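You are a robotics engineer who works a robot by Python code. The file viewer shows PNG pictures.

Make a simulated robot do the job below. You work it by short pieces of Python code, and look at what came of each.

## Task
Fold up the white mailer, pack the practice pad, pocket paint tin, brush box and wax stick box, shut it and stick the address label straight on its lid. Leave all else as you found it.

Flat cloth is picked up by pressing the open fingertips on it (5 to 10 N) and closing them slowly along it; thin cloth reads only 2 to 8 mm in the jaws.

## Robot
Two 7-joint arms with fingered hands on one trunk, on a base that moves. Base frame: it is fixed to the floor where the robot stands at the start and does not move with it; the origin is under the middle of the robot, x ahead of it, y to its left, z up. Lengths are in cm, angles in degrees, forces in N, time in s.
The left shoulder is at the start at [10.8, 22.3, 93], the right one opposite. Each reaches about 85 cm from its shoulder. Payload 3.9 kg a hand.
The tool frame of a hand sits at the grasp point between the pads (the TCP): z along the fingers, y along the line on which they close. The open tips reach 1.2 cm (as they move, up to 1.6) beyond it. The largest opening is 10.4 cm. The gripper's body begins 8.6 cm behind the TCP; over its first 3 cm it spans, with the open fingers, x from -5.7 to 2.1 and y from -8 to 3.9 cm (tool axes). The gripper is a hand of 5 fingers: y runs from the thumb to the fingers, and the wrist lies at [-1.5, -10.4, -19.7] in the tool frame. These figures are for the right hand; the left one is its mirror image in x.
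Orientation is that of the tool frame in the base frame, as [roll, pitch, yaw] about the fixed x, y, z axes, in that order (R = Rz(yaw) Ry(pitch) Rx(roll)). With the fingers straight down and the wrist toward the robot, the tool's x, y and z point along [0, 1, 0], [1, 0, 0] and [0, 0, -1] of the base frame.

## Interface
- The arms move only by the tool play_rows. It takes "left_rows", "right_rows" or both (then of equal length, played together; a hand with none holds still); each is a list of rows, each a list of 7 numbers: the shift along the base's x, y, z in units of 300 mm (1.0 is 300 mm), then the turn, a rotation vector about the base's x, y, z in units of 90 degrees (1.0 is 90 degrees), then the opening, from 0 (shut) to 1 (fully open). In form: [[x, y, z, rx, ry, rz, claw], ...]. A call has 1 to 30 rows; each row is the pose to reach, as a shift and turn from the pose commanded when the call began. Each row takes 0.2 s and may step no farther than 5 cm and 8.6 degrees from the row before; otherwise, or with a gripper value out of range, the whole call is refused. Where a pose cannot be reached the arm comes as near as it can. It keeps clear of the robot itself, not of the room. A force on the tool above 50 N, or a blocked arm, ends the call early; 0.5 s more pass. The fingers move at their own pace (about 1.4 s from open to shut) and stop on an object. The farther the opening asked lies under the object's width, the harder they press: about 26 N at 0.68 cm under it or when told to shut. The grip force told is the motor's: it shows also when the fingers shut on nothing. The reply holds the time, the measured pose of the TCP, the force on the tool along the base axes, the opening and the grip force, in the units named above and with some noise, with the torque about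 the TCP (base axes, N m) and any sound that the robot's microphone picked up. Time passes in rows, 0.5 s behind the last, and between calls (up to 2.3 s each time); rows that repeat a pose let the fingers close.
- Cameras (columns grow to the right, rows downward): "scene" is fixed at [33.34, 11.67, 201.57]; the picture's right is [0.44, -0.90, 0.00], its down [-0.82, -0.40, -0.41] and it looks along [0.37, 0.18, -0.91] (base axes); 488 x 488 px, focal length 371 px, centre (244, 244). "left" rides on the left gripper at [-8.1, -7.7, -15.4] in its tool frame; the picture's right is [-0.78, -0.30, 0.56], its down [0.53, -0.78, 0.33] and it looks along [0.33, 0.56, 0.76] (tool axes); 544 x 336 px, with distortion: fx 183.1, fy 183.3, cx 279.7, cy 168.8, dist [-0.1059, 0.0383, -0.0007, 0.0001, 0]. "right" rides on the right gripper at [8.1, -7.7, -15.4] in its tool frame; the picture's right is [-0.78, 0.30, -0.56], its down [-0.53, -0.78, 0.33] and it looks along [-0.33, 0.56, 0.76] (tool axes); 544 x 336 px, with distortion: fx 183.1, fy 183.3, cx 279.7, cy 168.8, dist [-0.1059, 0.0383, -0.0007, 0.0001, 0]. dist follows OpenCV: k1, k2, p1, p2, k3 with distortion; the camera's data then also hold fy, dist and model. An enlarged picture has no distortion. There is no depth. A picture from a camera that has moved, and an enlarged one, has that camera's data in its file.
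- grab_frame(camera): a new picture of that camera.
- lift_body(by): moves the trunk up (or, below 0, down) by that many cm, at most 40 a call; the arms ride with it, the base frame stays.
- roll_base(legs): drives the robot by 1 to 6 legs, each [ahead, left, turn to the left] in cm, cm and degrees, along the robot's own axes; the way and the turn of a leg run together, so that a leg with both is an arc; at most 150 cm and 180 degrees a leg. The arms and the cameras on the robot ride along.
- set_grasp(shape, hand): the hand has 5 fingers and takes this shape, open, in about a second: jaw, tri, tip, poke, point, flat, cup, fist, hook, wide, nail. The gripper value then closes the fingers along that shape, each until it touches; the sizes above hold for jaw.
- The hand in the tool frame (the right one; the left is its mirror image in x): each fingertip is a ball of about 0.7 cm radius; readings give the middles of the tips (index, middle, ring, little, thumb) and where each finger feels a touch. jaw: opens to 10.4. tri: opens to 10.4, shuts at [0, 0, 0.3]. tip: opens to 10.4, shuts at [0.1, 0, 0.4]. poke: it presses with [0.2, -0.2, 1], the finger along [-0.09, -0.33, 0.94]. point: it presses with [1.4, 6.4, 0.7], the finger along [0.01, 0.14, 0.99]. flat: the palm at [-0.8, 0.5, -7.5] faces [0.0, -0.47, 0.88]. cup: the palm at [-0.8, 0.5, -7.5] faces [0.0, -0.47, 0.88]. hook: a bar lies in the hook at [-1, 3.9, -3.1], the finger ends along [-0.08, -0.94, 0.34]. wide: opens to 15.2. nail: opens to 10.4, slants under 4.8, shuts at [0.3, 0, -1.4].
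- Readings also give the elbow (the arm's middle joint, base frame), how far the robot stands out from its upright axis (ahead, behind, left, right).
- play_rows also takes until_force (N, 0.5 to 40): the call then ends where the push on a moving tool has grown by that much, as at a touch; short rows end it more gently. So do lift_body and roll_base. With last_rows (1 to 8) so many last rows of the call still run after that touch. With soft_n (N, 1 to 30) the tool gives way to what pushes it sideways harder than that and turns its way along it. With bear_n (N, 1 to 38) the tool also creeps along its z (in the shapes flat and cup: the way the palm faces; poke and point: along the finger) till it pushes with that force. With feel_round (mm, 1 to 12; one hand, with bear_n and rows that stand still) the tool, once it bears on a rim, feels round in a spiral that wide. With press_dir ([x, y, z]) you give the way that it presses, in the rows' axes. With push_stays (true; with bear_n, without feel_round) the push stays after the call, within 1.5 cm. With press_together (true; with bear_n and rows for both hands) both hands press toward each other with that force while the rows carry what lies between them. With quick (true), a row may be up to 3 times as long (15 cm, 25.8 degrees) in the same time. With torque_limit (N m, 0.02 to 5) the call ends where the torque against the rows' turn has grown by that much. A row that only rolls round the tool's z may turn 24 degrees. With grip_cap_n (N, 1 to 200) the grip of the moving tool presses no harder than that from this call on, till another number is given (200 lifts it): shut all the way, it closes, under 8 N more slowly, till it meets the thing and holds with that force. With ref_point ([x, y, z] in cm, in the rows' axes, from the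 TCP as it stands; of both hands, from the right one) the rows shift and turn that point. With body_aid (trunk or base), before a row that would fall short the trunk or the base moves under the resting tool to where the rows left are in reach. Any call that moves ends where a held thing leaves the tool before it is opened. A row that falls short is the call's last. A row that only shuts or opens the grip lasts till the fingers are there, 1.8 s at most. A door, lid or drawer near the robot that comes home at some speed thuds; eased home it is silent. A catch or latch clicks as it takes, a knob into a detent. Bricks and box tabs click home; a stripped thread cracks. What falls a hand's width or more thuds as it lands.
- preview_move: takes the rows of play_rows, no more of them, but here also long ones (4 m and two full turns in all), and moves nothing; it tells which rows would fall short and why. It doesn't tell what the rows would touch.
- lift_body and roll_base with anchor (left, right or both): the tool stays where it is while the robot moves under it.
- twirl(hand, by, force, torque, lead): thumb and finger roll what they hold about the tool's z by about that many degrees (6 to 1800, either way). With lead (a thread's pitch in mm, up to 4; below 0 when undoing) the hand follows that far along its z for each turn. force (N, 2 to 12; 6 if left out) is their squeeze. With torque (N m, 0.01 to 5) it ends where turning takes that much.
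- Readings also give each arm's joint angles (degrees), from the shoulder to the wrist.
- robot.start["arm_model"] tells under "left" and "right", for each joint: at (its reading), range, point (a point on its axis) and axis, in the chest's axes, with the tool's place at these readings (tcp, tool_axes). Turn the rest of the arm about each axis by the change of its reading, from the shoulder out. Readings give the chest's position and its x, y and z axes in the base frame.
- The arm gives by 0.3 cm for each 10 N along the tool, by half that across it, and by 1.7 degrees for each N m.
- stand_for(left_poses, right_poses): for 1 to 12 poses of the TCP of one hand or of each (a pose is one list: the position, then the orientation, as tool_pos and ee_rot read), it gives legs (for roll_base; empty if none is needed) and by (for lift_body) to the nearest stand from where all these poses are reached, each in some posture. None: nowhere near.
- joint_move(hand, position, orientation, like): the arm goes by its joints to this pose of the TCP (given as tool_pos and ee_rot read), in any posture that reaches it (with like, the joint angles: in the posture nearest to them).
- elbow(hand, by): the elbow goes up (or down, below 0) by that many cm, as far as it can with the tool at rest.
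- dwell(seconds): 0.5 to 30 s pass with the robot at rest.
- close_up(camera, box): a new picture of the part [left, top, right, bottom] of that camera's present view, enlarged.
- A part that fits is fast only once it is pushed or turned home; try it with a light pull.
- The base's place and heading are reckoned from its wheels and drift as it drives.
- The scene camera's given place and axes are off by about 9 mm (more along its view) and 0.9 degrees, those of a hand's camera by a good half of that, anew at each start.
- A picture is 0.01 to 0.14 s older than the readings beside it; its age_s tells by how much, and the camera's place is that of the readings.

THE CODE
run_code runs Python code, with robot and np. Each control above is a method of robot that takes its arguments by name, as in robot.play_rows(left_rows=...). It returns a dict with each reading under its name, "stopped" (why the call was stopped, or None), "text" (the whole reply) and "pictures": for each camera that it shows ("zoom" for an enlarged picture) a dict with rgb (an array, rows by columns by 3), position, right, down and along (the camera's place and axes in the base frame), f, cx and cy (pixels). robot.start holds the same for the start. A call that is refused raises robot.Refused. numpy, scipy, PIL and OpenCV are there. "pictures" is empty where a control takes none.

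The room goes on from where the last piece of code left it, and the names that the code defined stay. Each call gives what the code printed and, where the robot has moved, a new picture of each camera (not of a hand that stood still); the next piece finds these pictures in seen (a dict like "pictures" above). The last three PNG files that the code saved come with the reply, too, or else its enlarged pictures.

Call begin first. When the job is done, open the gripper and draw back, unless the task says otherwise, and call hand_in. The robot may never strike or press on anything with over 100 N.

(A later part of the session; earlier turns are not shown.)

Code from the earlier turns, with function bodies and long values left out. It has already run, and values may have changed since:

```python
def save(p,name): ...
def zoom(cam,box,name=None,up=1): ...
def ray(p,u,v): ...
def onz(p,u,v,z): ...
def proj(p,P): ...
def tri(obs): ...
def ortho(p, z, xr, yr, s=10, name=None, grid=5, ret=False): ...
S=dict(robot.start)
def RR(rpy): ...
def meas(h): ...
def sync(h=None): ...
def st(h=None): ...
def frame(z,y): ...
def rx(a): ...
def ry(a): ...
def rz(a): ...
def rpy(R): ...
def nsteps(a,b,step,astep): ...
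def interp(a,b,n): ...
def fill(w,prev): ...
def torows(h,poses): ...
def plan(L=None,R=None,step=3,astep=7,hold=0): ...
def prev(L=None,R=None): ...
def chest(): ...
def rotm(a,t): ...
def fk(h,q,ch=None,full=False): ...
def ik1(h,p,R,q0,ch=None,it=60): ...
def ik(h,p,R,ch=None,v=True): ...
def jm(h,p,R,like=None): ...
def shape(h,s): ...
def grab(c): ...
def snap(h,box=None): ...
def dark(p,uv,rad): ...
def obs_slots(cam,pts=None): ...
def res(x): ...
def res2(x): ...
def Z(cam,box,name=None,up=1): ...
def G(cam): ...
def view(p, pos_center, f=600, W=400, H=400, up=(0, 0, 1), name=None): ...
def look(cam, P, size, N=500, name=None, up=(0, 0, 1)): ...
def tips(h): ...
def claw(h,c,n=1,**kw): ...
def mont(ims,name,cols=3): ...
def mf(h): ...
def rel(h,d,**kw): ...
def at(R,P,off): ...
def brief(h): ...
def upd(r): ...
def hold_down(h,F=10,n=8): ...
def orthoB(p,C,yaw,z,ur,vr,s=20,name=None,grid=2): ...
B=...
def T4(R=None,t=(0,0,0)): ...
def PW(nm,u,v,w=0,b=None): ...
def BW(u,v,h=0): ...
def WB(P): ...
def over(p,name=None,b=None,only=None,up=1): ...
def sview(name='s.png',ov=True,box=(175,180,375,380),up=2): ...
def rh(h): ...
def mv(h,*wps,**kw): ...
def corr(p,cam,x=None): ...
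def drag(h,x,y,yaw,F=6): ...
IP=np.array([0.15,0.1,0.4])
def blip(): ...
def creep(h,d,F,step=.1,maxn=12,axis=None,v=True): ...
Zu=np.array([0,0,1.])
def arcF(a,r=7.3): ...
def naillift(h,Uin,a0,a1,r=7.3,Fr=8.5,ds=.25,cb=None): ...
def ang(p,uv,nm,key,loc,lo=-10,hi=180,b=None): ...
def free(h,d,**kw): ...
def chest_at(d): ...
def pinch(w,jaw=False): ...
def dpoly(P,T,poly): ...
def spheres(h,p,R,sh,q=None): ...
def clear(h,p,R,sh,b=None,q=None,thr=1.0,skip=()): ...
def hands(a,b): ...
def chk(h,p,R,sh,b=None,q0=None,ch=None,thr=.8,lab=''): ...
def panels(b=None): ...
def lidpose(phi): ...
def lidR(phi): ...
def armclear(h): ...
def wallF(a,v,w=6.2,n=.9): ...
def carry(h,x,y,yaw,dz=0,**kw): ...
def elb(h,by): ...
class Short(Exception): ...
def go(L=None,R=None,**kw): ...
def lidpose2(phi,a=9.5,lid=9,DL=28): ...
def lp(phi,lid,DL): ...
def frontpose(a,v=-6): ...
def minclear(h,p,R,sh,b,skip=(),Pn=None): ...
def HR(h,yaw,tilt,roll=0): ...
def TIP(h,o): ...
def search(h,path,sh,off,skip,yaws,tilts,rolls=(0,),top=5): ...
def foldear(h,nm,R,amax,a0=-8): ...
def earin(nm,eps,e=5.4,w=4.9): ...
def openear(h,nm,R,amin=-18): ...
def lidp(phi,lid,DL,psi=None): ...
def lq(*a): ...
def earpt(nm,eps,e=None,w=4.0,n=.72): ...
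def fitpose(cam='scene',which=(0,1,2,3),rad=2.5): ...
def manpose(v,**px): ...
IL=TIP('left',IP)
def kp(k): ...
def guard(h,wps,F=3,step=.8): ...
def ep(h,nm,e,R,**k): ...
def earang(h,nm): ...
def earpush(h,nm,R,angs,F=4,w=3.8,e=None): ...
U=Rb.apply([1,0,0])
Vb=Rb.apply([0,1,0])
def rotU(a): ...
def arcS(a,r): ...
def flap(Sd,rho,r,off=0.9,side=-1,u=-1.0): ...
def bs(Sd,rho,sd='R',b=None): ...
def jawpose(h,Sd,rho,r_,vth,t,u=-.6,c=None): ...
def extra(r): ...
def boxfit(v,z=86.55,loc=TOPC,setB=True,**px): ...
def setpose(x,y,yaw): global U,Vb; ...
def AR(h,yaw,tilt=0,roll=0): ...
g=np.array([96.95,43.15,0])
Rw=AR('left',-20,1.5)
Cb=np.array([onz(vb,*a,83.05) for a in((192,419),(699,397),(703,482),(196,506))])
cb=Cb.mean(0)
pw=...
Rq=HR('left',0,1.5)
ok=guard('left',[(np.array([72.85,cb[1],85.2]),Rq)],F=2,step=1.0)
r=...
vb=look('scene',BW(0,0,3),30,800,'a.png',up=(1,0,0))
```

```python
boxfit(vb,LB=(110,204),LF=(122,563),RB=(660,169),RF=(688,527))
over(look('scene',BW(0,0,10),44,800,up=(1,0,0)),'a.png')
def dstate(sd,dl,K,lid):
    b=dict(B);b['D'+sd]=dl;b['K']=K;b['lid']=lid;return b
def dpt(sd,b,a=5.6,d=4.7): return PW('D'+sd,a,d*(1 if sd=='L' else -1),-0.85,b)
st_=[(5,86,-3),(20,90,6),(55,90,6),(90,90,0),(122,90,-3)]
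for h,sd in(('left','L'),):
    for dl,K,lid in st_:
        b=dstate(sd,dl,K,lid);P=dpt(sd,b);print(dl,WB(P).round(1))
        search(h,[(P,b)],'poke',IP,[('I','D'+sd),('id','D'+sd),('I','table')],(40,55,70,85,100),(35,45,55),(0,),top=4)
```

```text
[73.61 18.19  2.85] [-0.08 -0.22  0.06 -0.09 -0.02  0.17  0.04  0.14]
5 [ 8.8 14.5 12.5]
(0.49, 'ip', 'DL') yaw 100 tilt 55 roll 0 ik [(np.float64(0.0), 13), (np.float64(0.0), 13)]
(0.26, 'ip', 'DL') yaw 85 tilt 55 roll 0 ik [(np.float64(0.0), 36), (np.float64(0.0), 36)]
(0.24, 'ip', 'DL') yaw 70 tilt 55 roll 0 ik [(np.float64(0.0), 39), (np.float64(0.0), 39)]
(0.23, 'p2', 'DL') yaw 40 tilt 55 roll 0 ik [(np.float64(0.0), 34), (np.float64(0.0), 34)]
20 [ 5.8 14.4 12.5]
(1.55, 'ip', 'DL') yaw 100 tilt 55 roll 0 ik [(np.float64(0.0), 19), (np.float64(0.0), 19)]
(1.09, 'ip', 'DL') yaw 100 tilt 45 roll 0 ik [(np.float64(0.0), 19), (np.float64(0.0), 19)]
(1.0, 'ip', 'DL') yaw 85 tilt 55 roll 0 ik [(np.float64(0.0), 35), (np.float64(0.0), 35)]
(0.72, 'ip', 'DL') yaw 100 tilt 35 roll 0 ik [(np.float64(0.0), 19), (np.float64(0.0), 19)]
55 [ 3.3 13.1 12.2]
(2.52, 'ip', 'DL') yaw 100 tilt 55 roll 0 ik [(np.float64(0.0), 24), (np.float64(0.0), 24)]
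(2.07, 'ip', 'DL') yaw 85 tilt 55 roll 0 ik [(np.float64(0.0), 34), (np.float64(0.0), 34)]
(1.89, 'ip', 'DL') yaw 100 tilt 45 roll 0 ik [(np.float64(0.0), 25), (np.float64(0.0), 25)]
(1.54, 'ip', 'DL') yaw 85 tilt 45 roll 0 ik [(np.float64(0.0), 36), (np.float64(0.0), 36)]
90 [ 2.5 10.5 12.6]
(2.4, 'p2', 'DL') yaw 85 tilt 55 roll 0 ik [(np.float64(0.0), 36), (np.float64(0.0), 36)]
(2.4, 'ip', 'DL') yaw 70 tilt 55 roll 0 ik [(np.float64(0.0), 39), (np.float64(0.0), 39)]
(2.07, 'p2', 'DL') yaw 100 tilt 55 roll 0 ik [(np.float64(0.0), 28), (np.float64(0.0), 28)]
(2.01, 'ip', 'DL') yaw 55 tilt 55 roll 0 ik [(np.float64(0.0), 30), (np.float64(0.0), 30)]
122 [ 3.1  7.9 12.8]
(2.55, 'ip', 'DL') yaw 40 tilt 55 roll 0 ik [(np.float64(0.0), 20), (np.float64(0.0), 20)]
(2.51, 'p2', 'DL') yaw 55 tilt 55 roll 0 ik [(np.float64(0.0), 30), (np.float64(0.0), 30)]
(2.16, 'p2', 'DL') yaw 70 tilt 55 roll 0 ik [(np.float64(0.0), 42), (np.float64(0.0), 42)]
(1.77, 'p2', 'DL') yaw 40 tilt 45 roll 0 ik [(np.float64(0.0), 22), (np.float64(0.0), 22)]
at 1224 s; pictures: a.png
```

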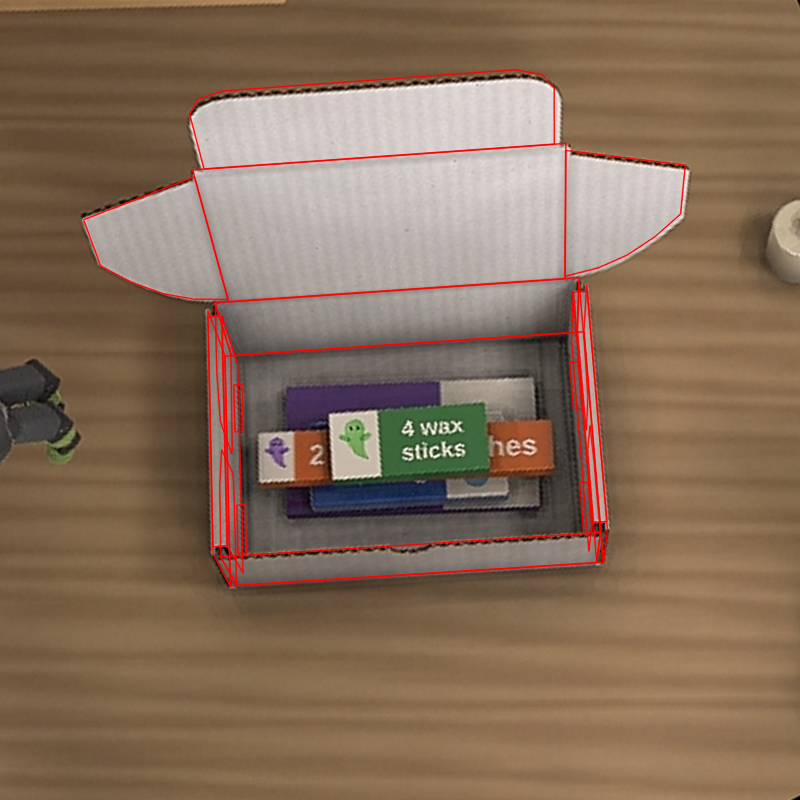

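```python
shape('left','poke')
RH=HR('right',0,0)
pH=BW(-7.4,-4.0,5.7)
chk('right',pH,RH,pinch(2.4),thr=1.2)
mv('right',(BW(-7.4,-14,16),HR('right',20,0),0.25),(BW(-7.4,-4,11),RH,0.25),hold=1,v=False)
ok=guard('right',[(pH,RH)],F=2.5,step=1)
v=look('right',BW(-7,-4,6),14,600,'a.png')
```

```text
left poke [[-0.13, 0.51, 0.5], [0.92, -0.42, -4.24], [2.51, -0.73, -4.9], [3.81, -0.94, -5.73], [-1.2, 0.07, -3.75]] 0.0 None
 right [66.4 13.8 85. ] [131  28 -92 119  74 -87  89] err 0.0 m 25 [(1.0, 'T', 'F'), (1.1, 'I', 'F')]
right tcp [66.45 13.79 84.89] idx [68.48 14.79 84.46] thb [64.32 13.69 84.58] F [-0.4 -0.9  0.5] touch None
at 1232 s; pictures: scene, right, left, a.png
```

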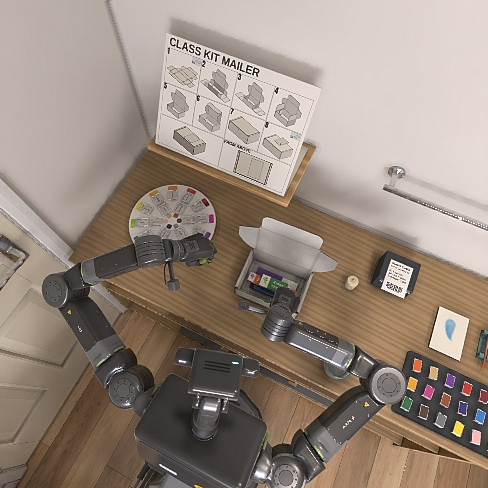

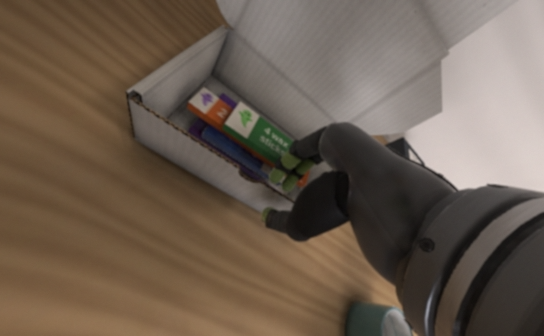

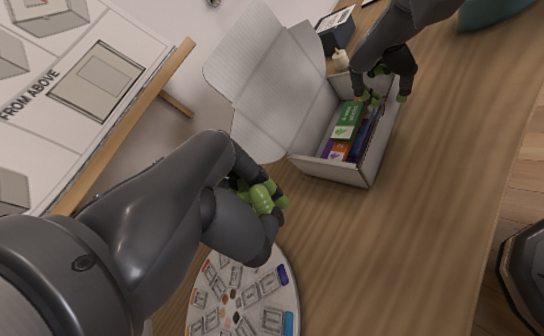

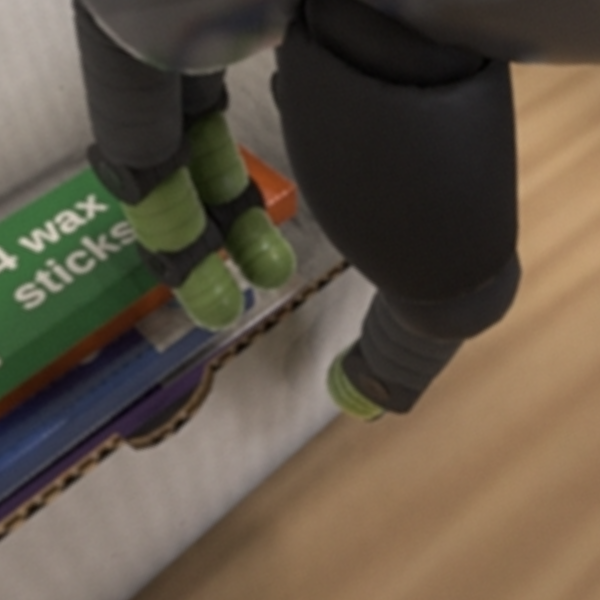

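```python
r=claw('right',0.0,5,grip_cap_n=22);brief('right')
hold_down('right',11,n=8)
RF=HR('left',85,50)
b=dstate('L',5,86,-3);P0=dpt('L',b)+U*1.3
pw=[(at(RF,P0+Vb*5-U*8+Zu*1,IL),RF),(at(RF,P0+Vb*4.5,IL),RF),(at(RF,P0,IL),RF)]
q=None
for p,R in pw: q=chk('left',p,R,'poke',thr=1.5,q0=q)
mv('left',*pw[:2],v=False);ok=guard('left',pw[2:],F=2.5,step=1);st('left');print(S['left_elbow'])
v=look('scene',BW(4,8,12),34,700,up=(1,0,0));over(v,'b.png',only=['DL','lid','K','tuck'])
v=look('left',BW(6,11,12),24,600);over(v,'a.png',only=['DL','lid','K','tuck'])
```

```text
right tcp [66.45 13.78 84.85] idx [66.86 14.65 84.58] thb [65.64 13.74 84.67] F [-0.2   0.13  0.03] touch [[0.88, 0.13, 0.31], [-0.83, -0.03, 0.39], None, None, [0.05, -0.33, 0.19]]
None
right tcp [66.58 13.83 84.79] idx [66.99 14.7  84.52] thb [65.77 13.79 84.61] F [-0.01 -0.72 10.22] touch [[0.77, -0.12, 0.36], [-0.78, -0.05, 0.3], None, None, [-0.04, -0.38, 0.27]]
 left [74.9 38.1 93. ] [ 73  41 -16  79 126 -81 -54] err 0.0 m 34 [(-2.6, 'fore', 'table'), (0.8, 'fore', 'table')]
 left [82.9 38.  92. ] [ 86  29 -17  51 117 -91 -65] err 0.0 m 24 [(0.3, 'fore', 'table')]
 left [83.1 33.5 92. ] [ 84  25 -16  56 113 -86 -62] err 0.0 m 29 [(-1.1, 'fore', 'table'), (0.6, 'ip', 'DL'), (1.0, 'id', 'DL'), (1.4, 'I', 'DL'), (1.4, 'T', 'DL')]
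ARM NEAR left ((2.6, 'table'), array([53., 59., 88.]))
left tcp [82.99 33.59 91.81] idx [82.82 33.32 91.67] thb [81.98 36.73 94.31] F [ 0.5  0.2 -0.6] touch None
left p [82.99, 33.59, 91.81] r [130.2, 0.1, 7.8] F [0.5, 0.2, -0.6] w 0.0 g 0.1 j [92, 37, -45, 58, 139, -75, -69]
[52.82, 58.55, 87.75]
at 1242 s; pictures: scene, right, left, b.png, a.png
```

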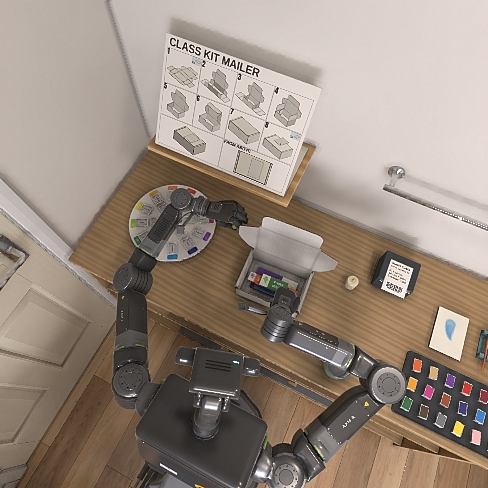

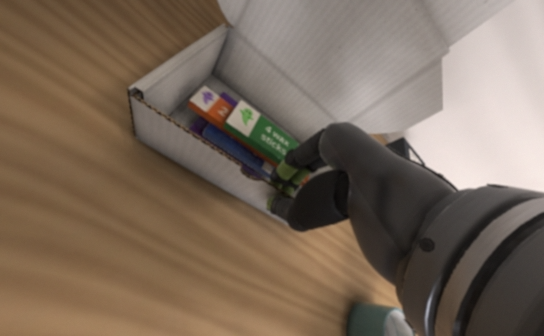

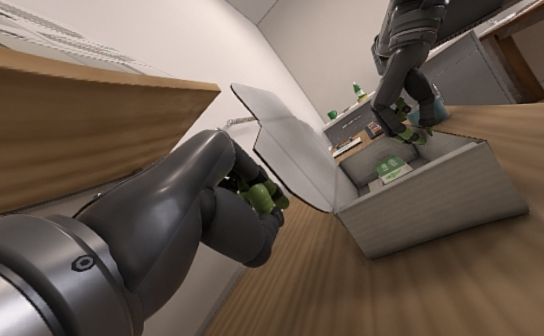

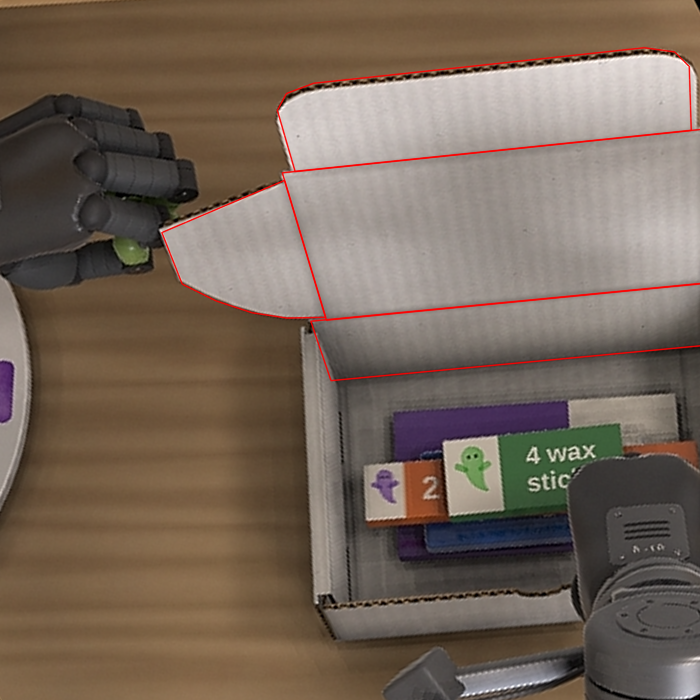

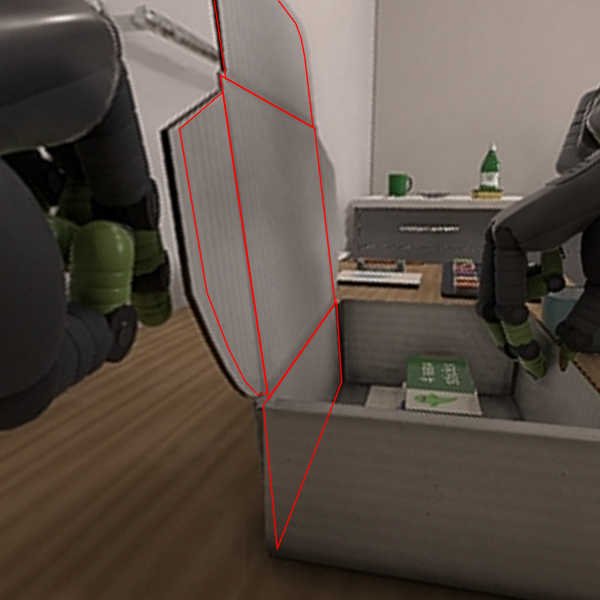

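```python
elb('left',9)
def dway(h,sd,dl,K,lid,yaw,t=48,d=4.7):
    R=HR(h,yaw,t);return (at(R,dpt(sd,dstate(sd,dl,K,lid),d=d),TIP(h,IP)),R)
pw=[dway('left','L',*s) for s in ((5,86,-3,85),(20,90,4,85),(38,90,6,83),(55,90,6,80))]
ok=guard('left',pw,F=5,step=.8);print(S['left_elbow'],armclear('left'));brief('right')
b=dstate('L',55,90,6)
v=look('scene',BW(4,4,12),36,700,up=(1,0,0));over(v,'b.png',b,only=['DL','lid','K','tuck'])
v=look('right',BW(5,9,11),24,600);over(v,'a.png',b,only=['DL','lid','K','tuck'])
```

```text
elbow [51.81, 60.49, 92.45] [103.  42. -73.  57. 163. -69. -80.] None ((6.8, 'shelf'), array([52., 60., 93.]))
left tcp [76.24 31.8  91.51] idx [76.09 31.52 91.36] thb [74.99 34.76 94.11] F [1.7 1.8 0.5] touch [[-0.46, 0.38, 1.08], None, None, None, None]
[46.44, 65.03, 88.35] ((3.8, 'table'), array([46., 65., 88.]))
right tcp [66.48 13.85 84.69] idx [66.8  14.86 84.34] thb [65.67 13.81 84.51] F [-1.7 -1.7 10. ] touch [[0.92, 0.0, 0.28], [-0.76, 0.02, 0.25], None, None, [0.0, -0.34, 0.24]]
at 1246 s; pictures: scene, left, b.png, a.png
```

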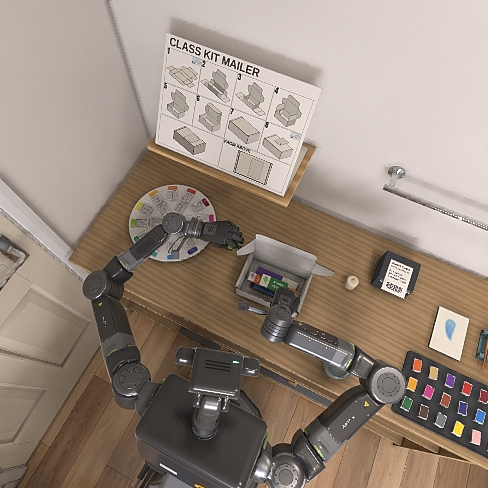

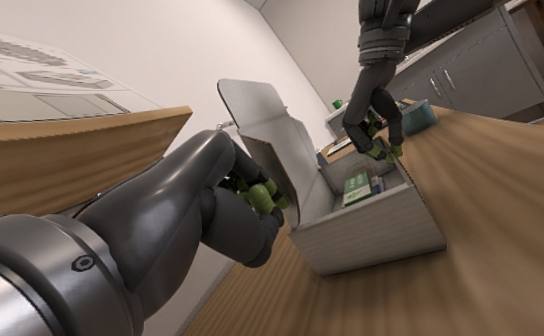

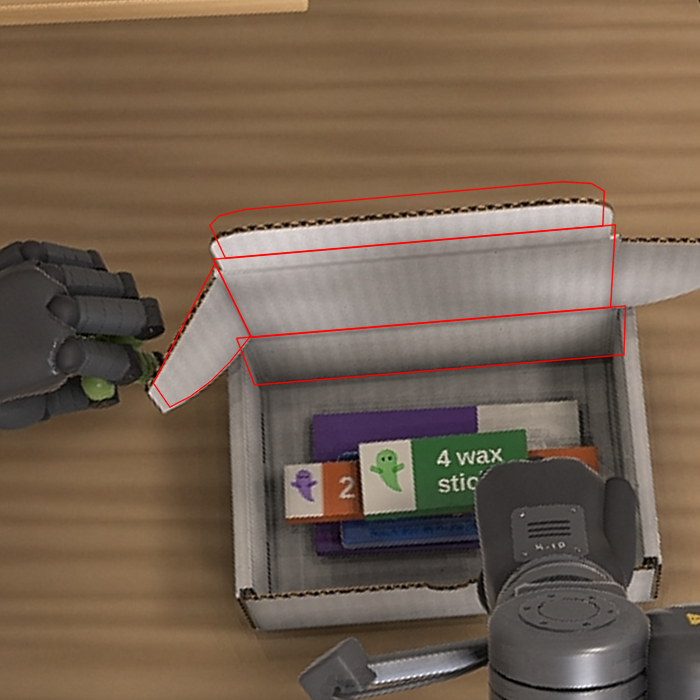

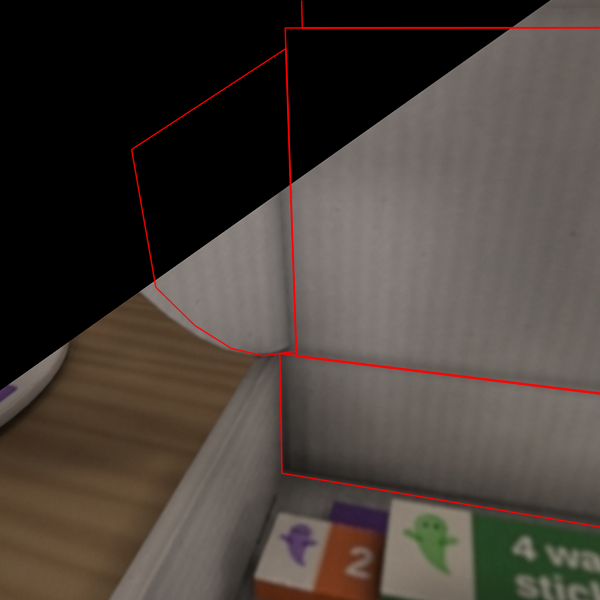

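```python
pw=[dway('left','L',dl,K,lid,y,t) for dl,K,lid,y,t in ((72,90,5,76,43),(90,90,3,70,40),(106,90,1,64,38),(122,90,0,58,38))]
ok=guard('left',pw,F=5,step=.8);print(S['left_elbow'],armclear('left'))
b=dstate('L',122,90,0)
v=look('scene',BW(4,4,12),36,700,up=(1,0,0));over(v,'b.png',b,only=['DL','lid','K','tuck'])
pw=[dway('left','L',dl,K,lid,y,t) for dl,K,lid,y,t in ((100,90,1,62,38),(75,90,2,66,36))]
mv('left',*pw,step=1.2,v=False);rel('left',Vb*4-U*2+Zu*2,hold=1,v=False)
b=dstate('L',84,90,0)
v=look('scene',BW(4,4,12),36,700,up=(1,0,0));over(v,'a.png',b,only=['DL','lid','K','tuck'])
```

```text
left tcp [75.82 26.61 92.09] idx [75.77 26.32 91.9 ] thb [73.84 28.48 95.2 ] F [-0.5  2.8 -0.4] touch [None, [1.05, 3.93, -2.52], None, None, None]
[45.36, 66.43, 95.41] ((11.0, 'table'), array([46., 67., 95.]))
at 1252 s; pictures: scene, left, b.png, a.png
```

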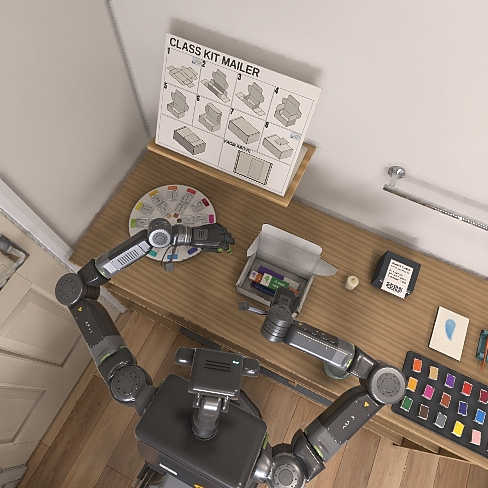

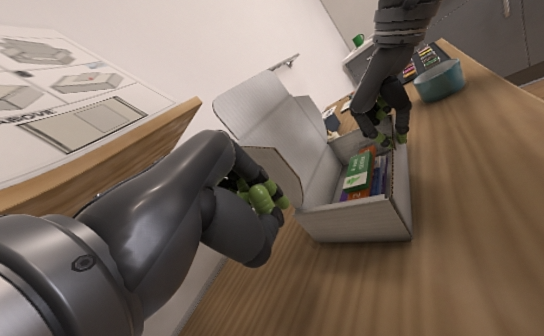

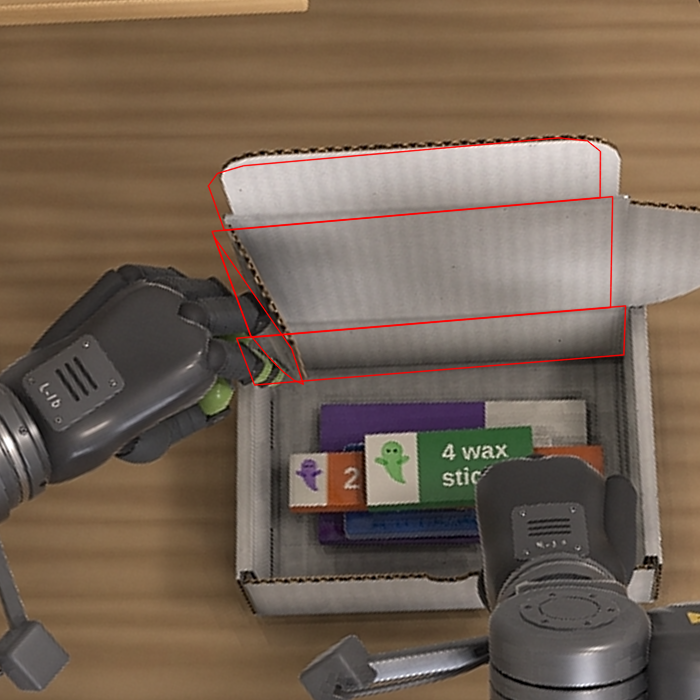

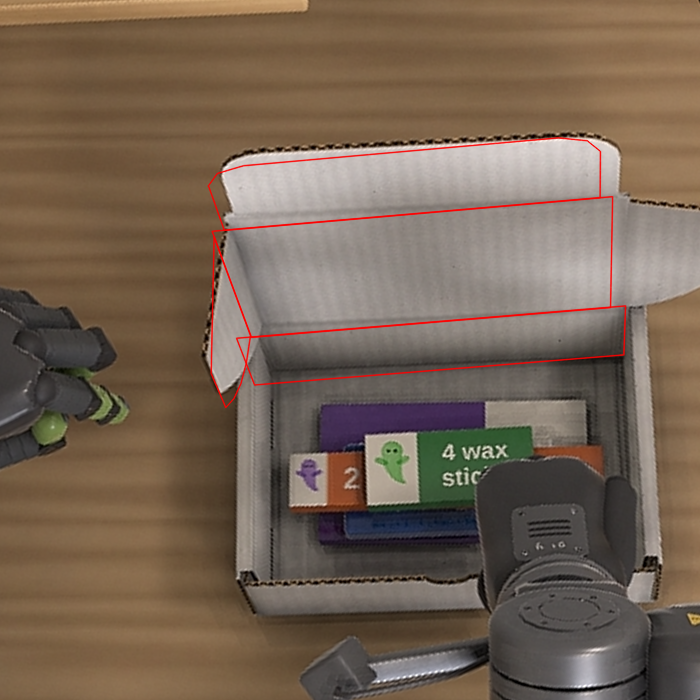

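```python
boxfit(v,LF=(257,572),RB=(629,308),RF=(643,556))
hold_down('right',14,n=6)
pw=[dway('left','L',dl,K,lid,y,t,4.9) for dl,K,lid,y,t in ((68,90,1,66,38),)]
mv('left',*pw,step=1.5,v=False)
pw=[dway('left','L',dl,K,lid,y,t,4.9) for dl,K,lid,y,t in ((90,90,1,64,40),(108,90,1,60,42),(128,90,1,54,44))]
ok=guard('left',pw,F=5,step=.8);print(S['left_elbow'],armclear('left'))
b=dstate('L',128,90,0)
v=look('scene',BW(4,4,12),36,700,up=(1,0,0));over(v,'b.png',b,only=['DL','lid','K','tuck'])
pw=[dway('left','L',dl,K,lid,y,t,4.9) for dl,K,lid,y,t in ((105,90,1,60,42),(75,90,2,66,38))]
mv('left',*pw,step=1.2,v=False);rel('left',Vb*4-U*2+Zu*2,hold=1,v=False)
b=dstate('L',86,90,0)
v=look('scene',BW(4,4,12),36,700,up=(1,0,0));over(v,'a.png',b,only=['DL','lid','K','tuck'])
```

```text
[74.1  17.83  0.81] [ 0.02  0.03 -0.03  0.03  0.01 -0.06]
None
right tcp [66.67 13.86 84.63] idx [67.06 14.63 84.37] thb [65.88 13.74 84.42] F [ 1.64 -0.89 13.35] touch [[0.76, -0.09, 0.25], [-1.03, 0.0, 0.26], None, None, [-0.15, -0.33, 0.17]]
left tcp [76.51 25.54 91.85] idx [76.48 25.23 91.68] thb [74.26 27.59 94.65] F [-0.5  2.   0.6] touch [[-0.48, 0.43, 1.11], [1.22, 3.95, -2.39], None, None, None]
[45.71, 66.67, 95.89] ((11.6, 'table'), array([45., 67., 96.]))
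at 1261 s; pictures: scene, left, b.png, a.png
```

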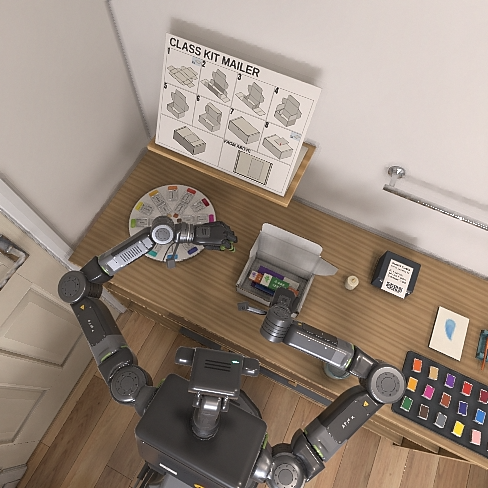

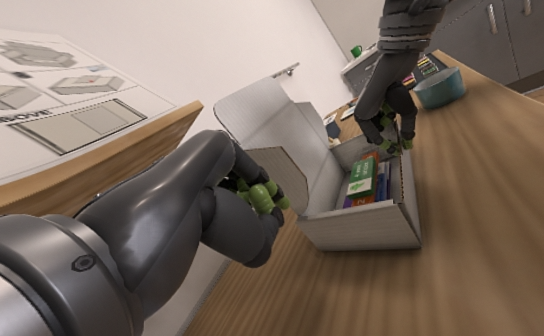

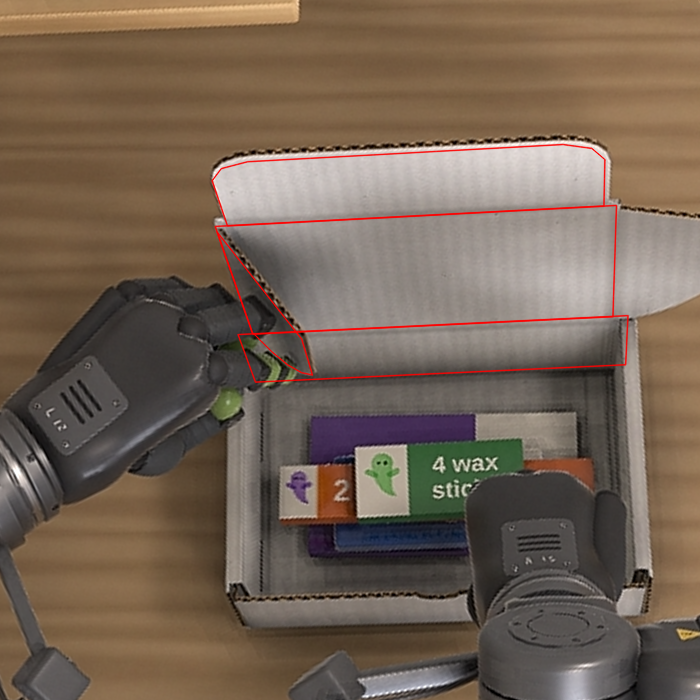

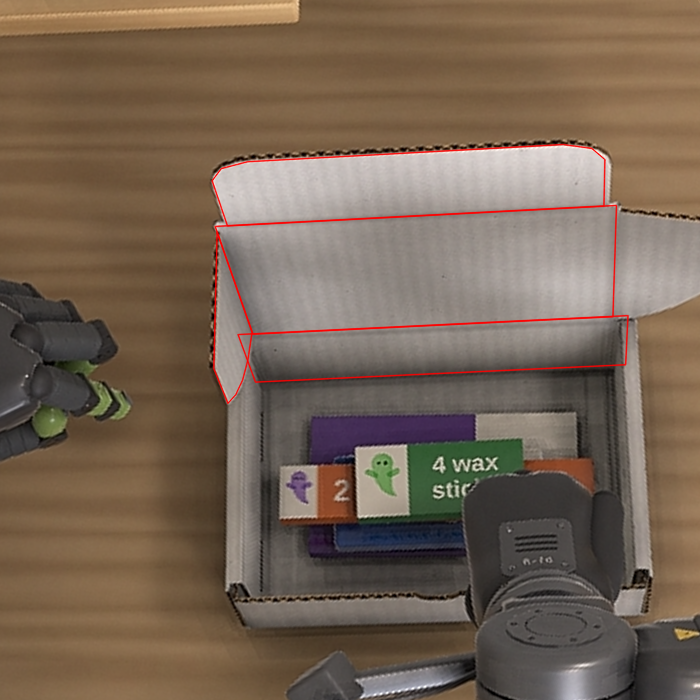

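```python
B.update(K=90,lid=0,DL=84,DR=0)
sync('right');free('right',[0,0,0.45]);brief('right')
claw('right',0.25,3);free('right',[0,0,8]);
mv('right',(BW(-6,-22,18),HR('right',50,15)),v=False);shape('right','poke')
mv('left',(BW(-6,18,17),HR('left',30,10)),v=False);shape('left','tri')
r=upd(robot.lift_body(by=5,anchor='both'));print(r['stopped'],S['chest position']);sync()
v=look('scene',BW(0,0,6),36,800,'a.png',up=(1,0,0))
```

```text
right tcp [66.54 13.88 84.47] idx [66.96 14.71 84.15] thb [65.71 13.73 84.26] F [2.11 0.88 7.66] touch [[0.71, -0.06, 0.4], [-0.8, -0.1, 0.45], None, None, [-0.2, -0.39, 0.23]]
right poke [[0.25, 0.36, 0.35], [-0.82, -0.48, -4.19], [-2.54, -0.72, -4.99], [-3.77, -0.95, -5.53], [1.13, 0.08, -3.7]] 0.0 None
left tri [[-0.8, 5.25, 0.5], [0.9, 5.19, 0.41], [2.52, -0.86, -5.42], [3.65, -0.9, -6.23], [0.04, -5.65, 0.26]] 9.51 None
None [20.06, 17.63, 101.16]
at 1275 s; pictures: scene, right, left, a.png
```

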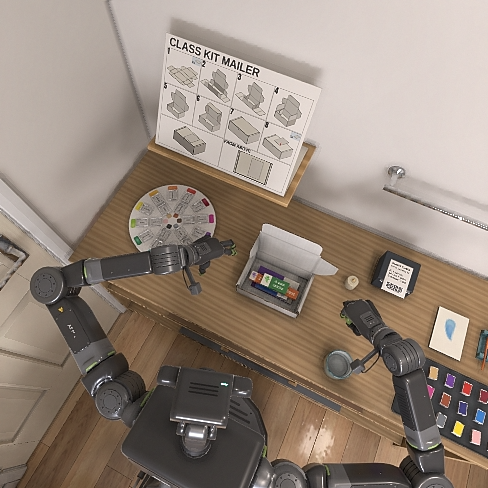

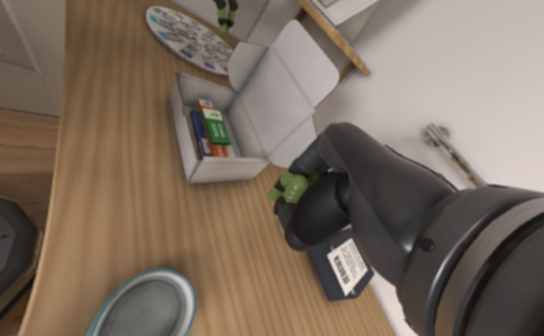

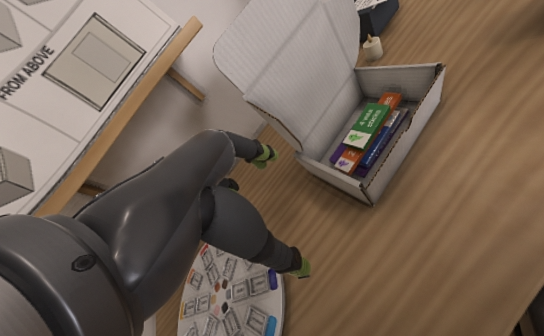

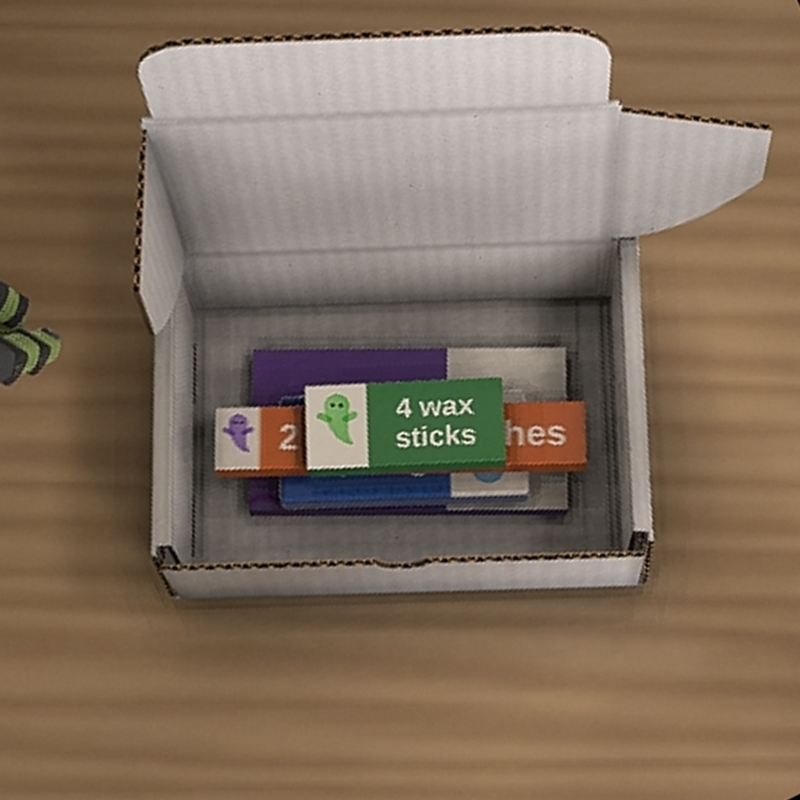

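```python
boxfit(v,LF=(173,546),RB=(619,239),RF=(631,532));B['F']=85
RH=HR('left',0,0);pH=BW(-7.65,3.3,5.7)
chk('left',pH,RH,pinch(2.4),thr=1.2)
mv('left',(BW(-7.7,12,16),HR('left',15,0),0.25),(BW(-7.7,3.3,11),RH,0.25),hold=1,v=False)
ok=guard('left',[(pH,RH)],F=2.5,step=1)
if ok:
    r=claw('left',0.0,5,grip_cap_n=22);brief('left')
    hold_down('left',14,n=8)
RF=HR('right',78,42)
b=dstate('R',0,90,0);P0=dpt('R',b,d=4.9)+U*1.2
pw=[(at(RF,P0-Vb*5-U*7+Zu*2,IP),RF),(at(RF,P0-Vb*4.5+Zu*1,IP),RF),(at(RF,P0,IP),RF)]
q=None
for p,R in pw: q=chk('right',p,R,'poke',thr=1.5,q0=q)
st('right');print(S['right_elbow'])
```

```text
[74.11 17.79  0.9 ] [ 0.04 -0.06 -0.07  0.06  0.03  0.  ]
 left [66.4 21.  85. ] [119  26 -99 116  65 -83  94] err 0.0 m 28 [(0.9, 'T', 'F'), (1.1, 'I', 'F')]
left tcp [66.41 20.95 84.91] idx [68.33 20.07 84.49] thb [64.34 20.99 84.66] F [0.1 0.6 0.9] touch None
left tcp [66.56 21.   84.86] idx [66.85 20.   84.43] thb [65.7  20.81 84.59] F [-0.07 -0.04  0.18] touch [[-0.98, -0.02, 0.49], [1.06, -0.08, 0.25], None, None, [-0.1, -0.37, 0.25]]
None
left tcp [66.51 20.95 84.85] idx [66.91 19.85 84.47] thb [65.66 20.75 84.58] F [-1.18  2.39 13.05] touch [[-1.08, -0.1, 0.42], [0.92, -0.22, 0.18], None, None, [-0.14, -0.53, 0.13]]
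 right [76.8 -2.1 94.2] [ 73  40 -27  71 121 -79 -59] err 0.0 m 36 []
 right [83.7 -1.5 93.2] [ 85  27 -25  42 112 -88 -70] err 0.0 m 27 []
 right [83.7  3.  92.2] [ 81  24 -23  49 108 -83 -67] err 0.0 m 32 [(0.4, 'ip', 'DR'), (0.8, 'T', 'DR'), (0.9, 'id', 'DR'), (1.3, 'I', 'DR'), (1.6, 'fore', 'cup'), (2.8, 'fore', 'cup')]
right p [68.19, -4.52, 97.31] r [165.1, 0.1, 140.9] F [-0.2, -0.6, 0.4] w 0.0 g 0.1 j [102, 67, -63, 108, 105, -63, -9]
[38.18, -34.18, 101.1]
at 1285 s; pictures: scene, left
```

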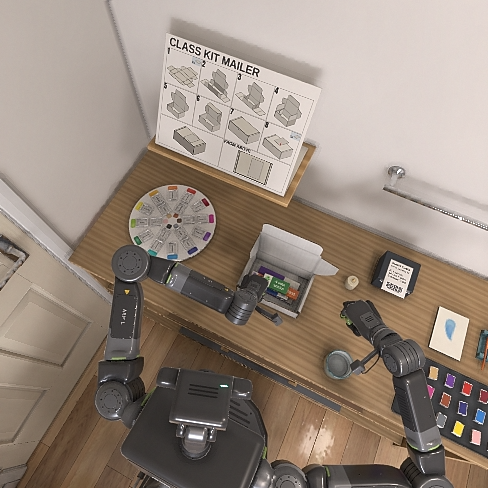

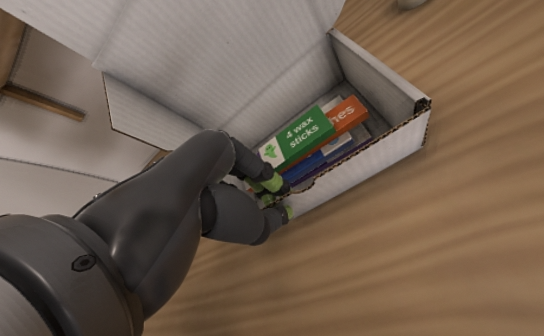

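```python
mv('right',pw[0],v=False);print(S['right_elbow'],armclear('right'))
mv('right',pw[1],v=False);print(S['right_elbow'],armclear('right'))
if armclear('right')[0][0]<5: elb('right',6)
ok=guard('right',pw[2:],F=2.5,step=1);st('right');print(S['right_elbow'],armclear('right'))
v=look('scene',BW(4,-6,12),36,700,up=(1,0,0));over(v,'b.png',only=['DR','lid','K','tuck'])
```

```text
[45.01, -28.63, 93.23] ((9.1, 'table'), array([ 45., -29.,  93.]))
[51.16, -22.34, 95.23] ((8.6, 'cup'), array([ 51., -23.,  95.]))
right tcp [83.69  2.92 92.22] idx [83.6   3.16 92.1 ] thb [82.52  0.16 95.06] F [ 0.3 -0.3 -0.5] touch None
right p [83.69, 2.92, 92.22] r [138.1, -0.2, 168.6] F [0.3, -0.3, -0.5] w 0.0 g 0.0 j [88, 34, -54, 52, 136, -72, -72]
[51.17, -21.66, 94.21] ((6.9, 'cup'), array([ 51., -22.,  94.]))
at 1290 s; pictures: scene, right, b.png
```

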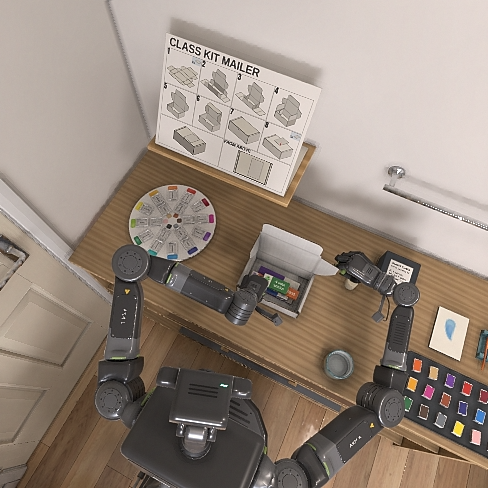

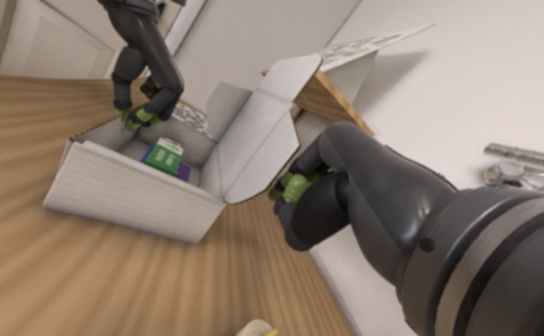

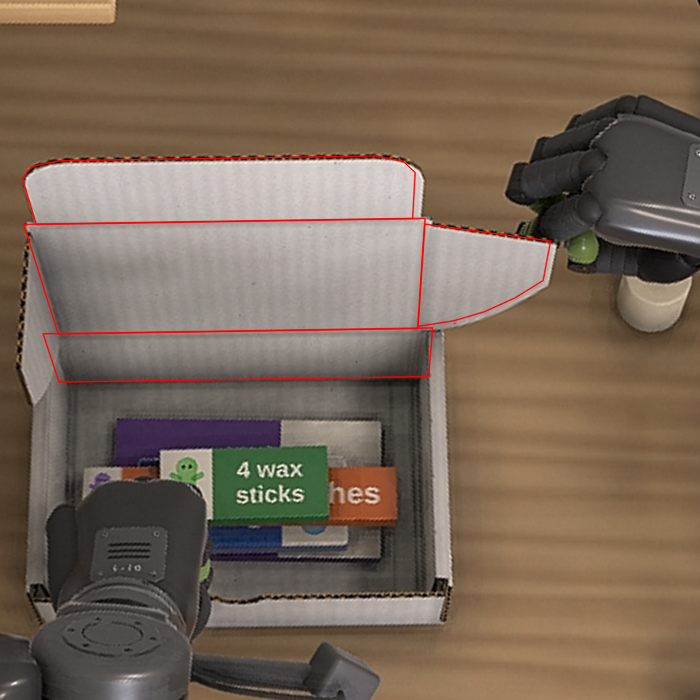

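```python
pw=[dway('right','R',dl,K,lid,y,t,4.8) for dl,K,lid,y,t in ((0,90,0,78,42),(15,90,9,78,42),(35,90,11,78,41),(55,90,10,76,39),(72,90,8,73,38),(90,90,5,68,38))]
ok=guard('right',pw,F=5,step=.8);print(S['right_elbow'],armclear('right'))
b=dstate('R',90,90,5)
v=look('scene',BW(4,-4,12),36,700,up=(1,0,0));over(v,'b.png',b,only=['DR','DL','lid','K','tuck'])
```

```text
right tcp [76.17  6.71 91.72] idx [76.03  6.93 91.48] thb [74.62  4.37 94.74] F [ 0.7 -2.7 -0.1] touch [[0.53, 0.33, 1.11], [-0.83, 3.78, -2.54], None, None, None]
[45.38, -28.74, 93.36] ((8.6, 'cup'), array([ 45., -29.,  93.]))
at 1294 s; pictures: scene, right, b.png
```

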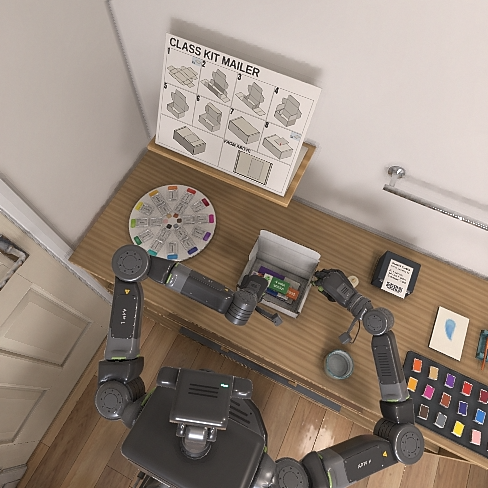

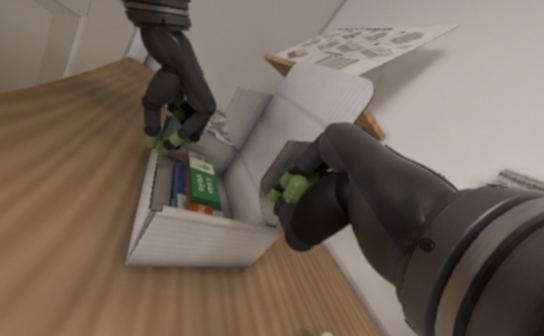

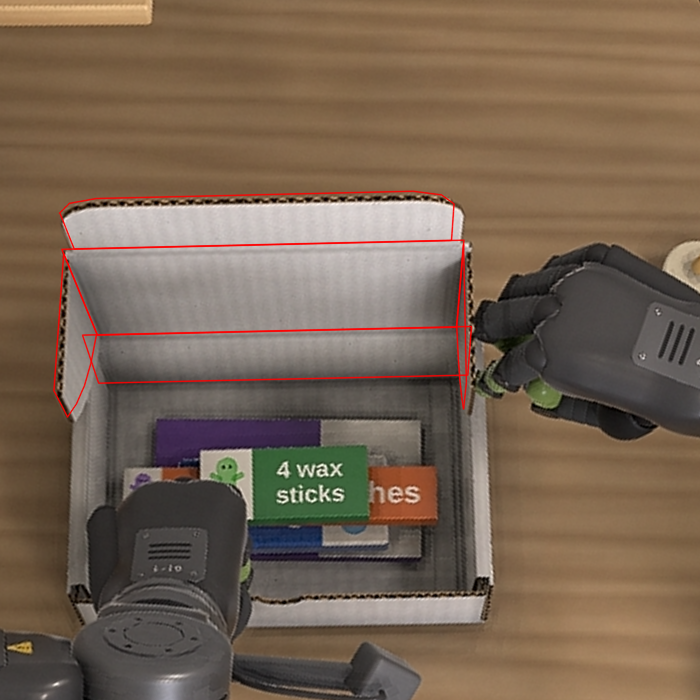

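```python
pw=[dway('right','R',dl,K,lid,y,t,4.9) for dl,K,lid,y,t in ((108,90,4,62,41),(130,90,3,54,44))]
ok=guard('right',pw,F=5,step=.8);print(S['right_elbow'],armclear('right'))
b=dstate('R',129,90,3)
v=look('scene',BW(4,-4,12),36,700,up=(1,0,0));over(v,'b.png',b,only=['DR','DL','lid','K','tuck'])
pw=[dway('right','R',dl,K,lid,y,t,4.9) for dl,K,lid,y,t in ((105,90,3,60,41),(75,90,4,66,37))]
mv('right',*pw,step=1.2,v=False);rel('right',-Vb*4-U*2+Zu*3,hold=1,v=False)
b=dstate('R',85,90,3)
v=look('scene',BW(4,0,12),36,800,up=(1,0,0));over(v,'a.png',b,only=['DR','DL','lid','K','tuck'])
```

```text
right tcp [76.74 10.09 91.96] idx [76.54 10.39 91.65] thb [74.49  7.95 94.68] F [-1.  -2.7  0.7] touch [[0.28, 0.19, 0.99], [-1.22, 3.77, -2.46], None, None, None]
[44.48, -29.79, 95.97] ((8.1, 'cup'), array([ 45., -30.,  96.]))
at 1300 s; pictures: scene, right, b.png, a.png
```

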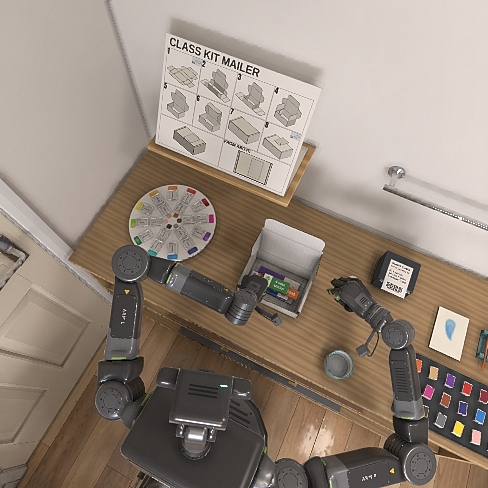

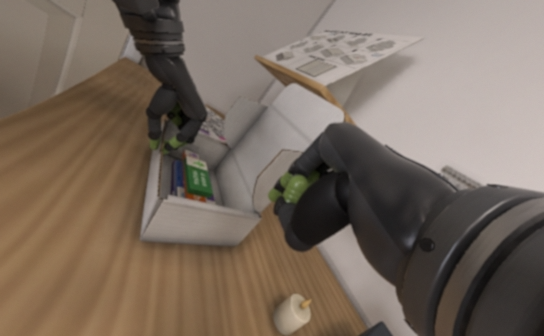

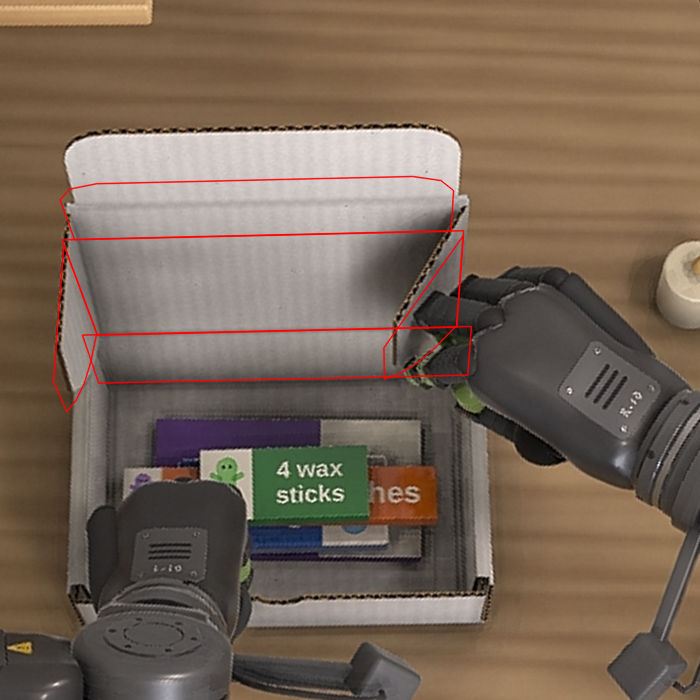

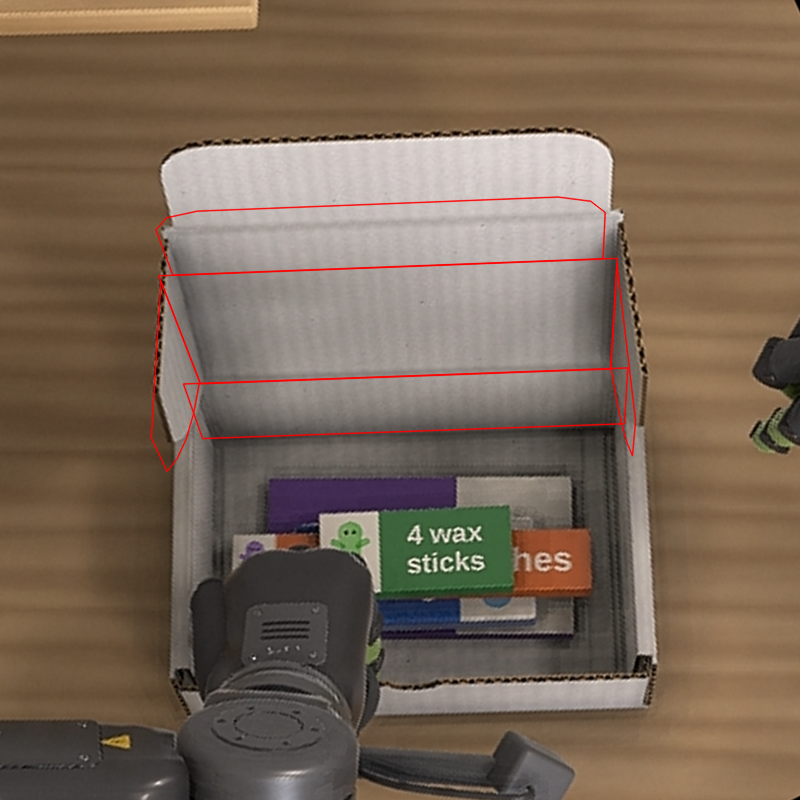

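```python
mv('right',dway('right','R',66,85.5,0,66,38,4.9),step=1.5,v=False)
pw=[dway('right','R',dl,K,lid,y,t,4.9) for dl,K,lid,y,t in ((88,85.5,0,66,39),(108,85.5,0,62,41),(131,85.5,-1,55,44))]
ok=guard('right',pw,F=5,step=.8)
b=dstate('R',130,85.5,-1)
v=look('scene',BW(4,-4,12),36,700,up=(1,0,0));over(v,'b.png',b,only=['DR','DL','lid','K','tuck'])
pw=[dway('right','R',dl,K,lid,y,t,4.9) for dl,K,lid,y,t in ((105,85.5,0,60,41),(75,85.5,0,66,37))]
mv('right',*pw,step=1.2,v=False);rel('right',-Vb*4-U*2+Zu*3,hold=1,v=False)
b=dstate('R',85,85.5,0)
v=look('scene',BW(4,0,12),36,800,up=(1,0,0));over(v,'a.png',b,only=['DR','DL','lid','K','tuck'])
```

```text
right tcp [78.2  10.19 92.64] idx [77.98 10.33 92.36] thb [75.98  8.01 95.35] F [-1.  -1.9  1.7] touch [[0.49, 0.16, 0.99], [-1.14, 3.82, -2.28], None, None, None]
at 1306 s; pictures: scene, right, b.png, a.png
```

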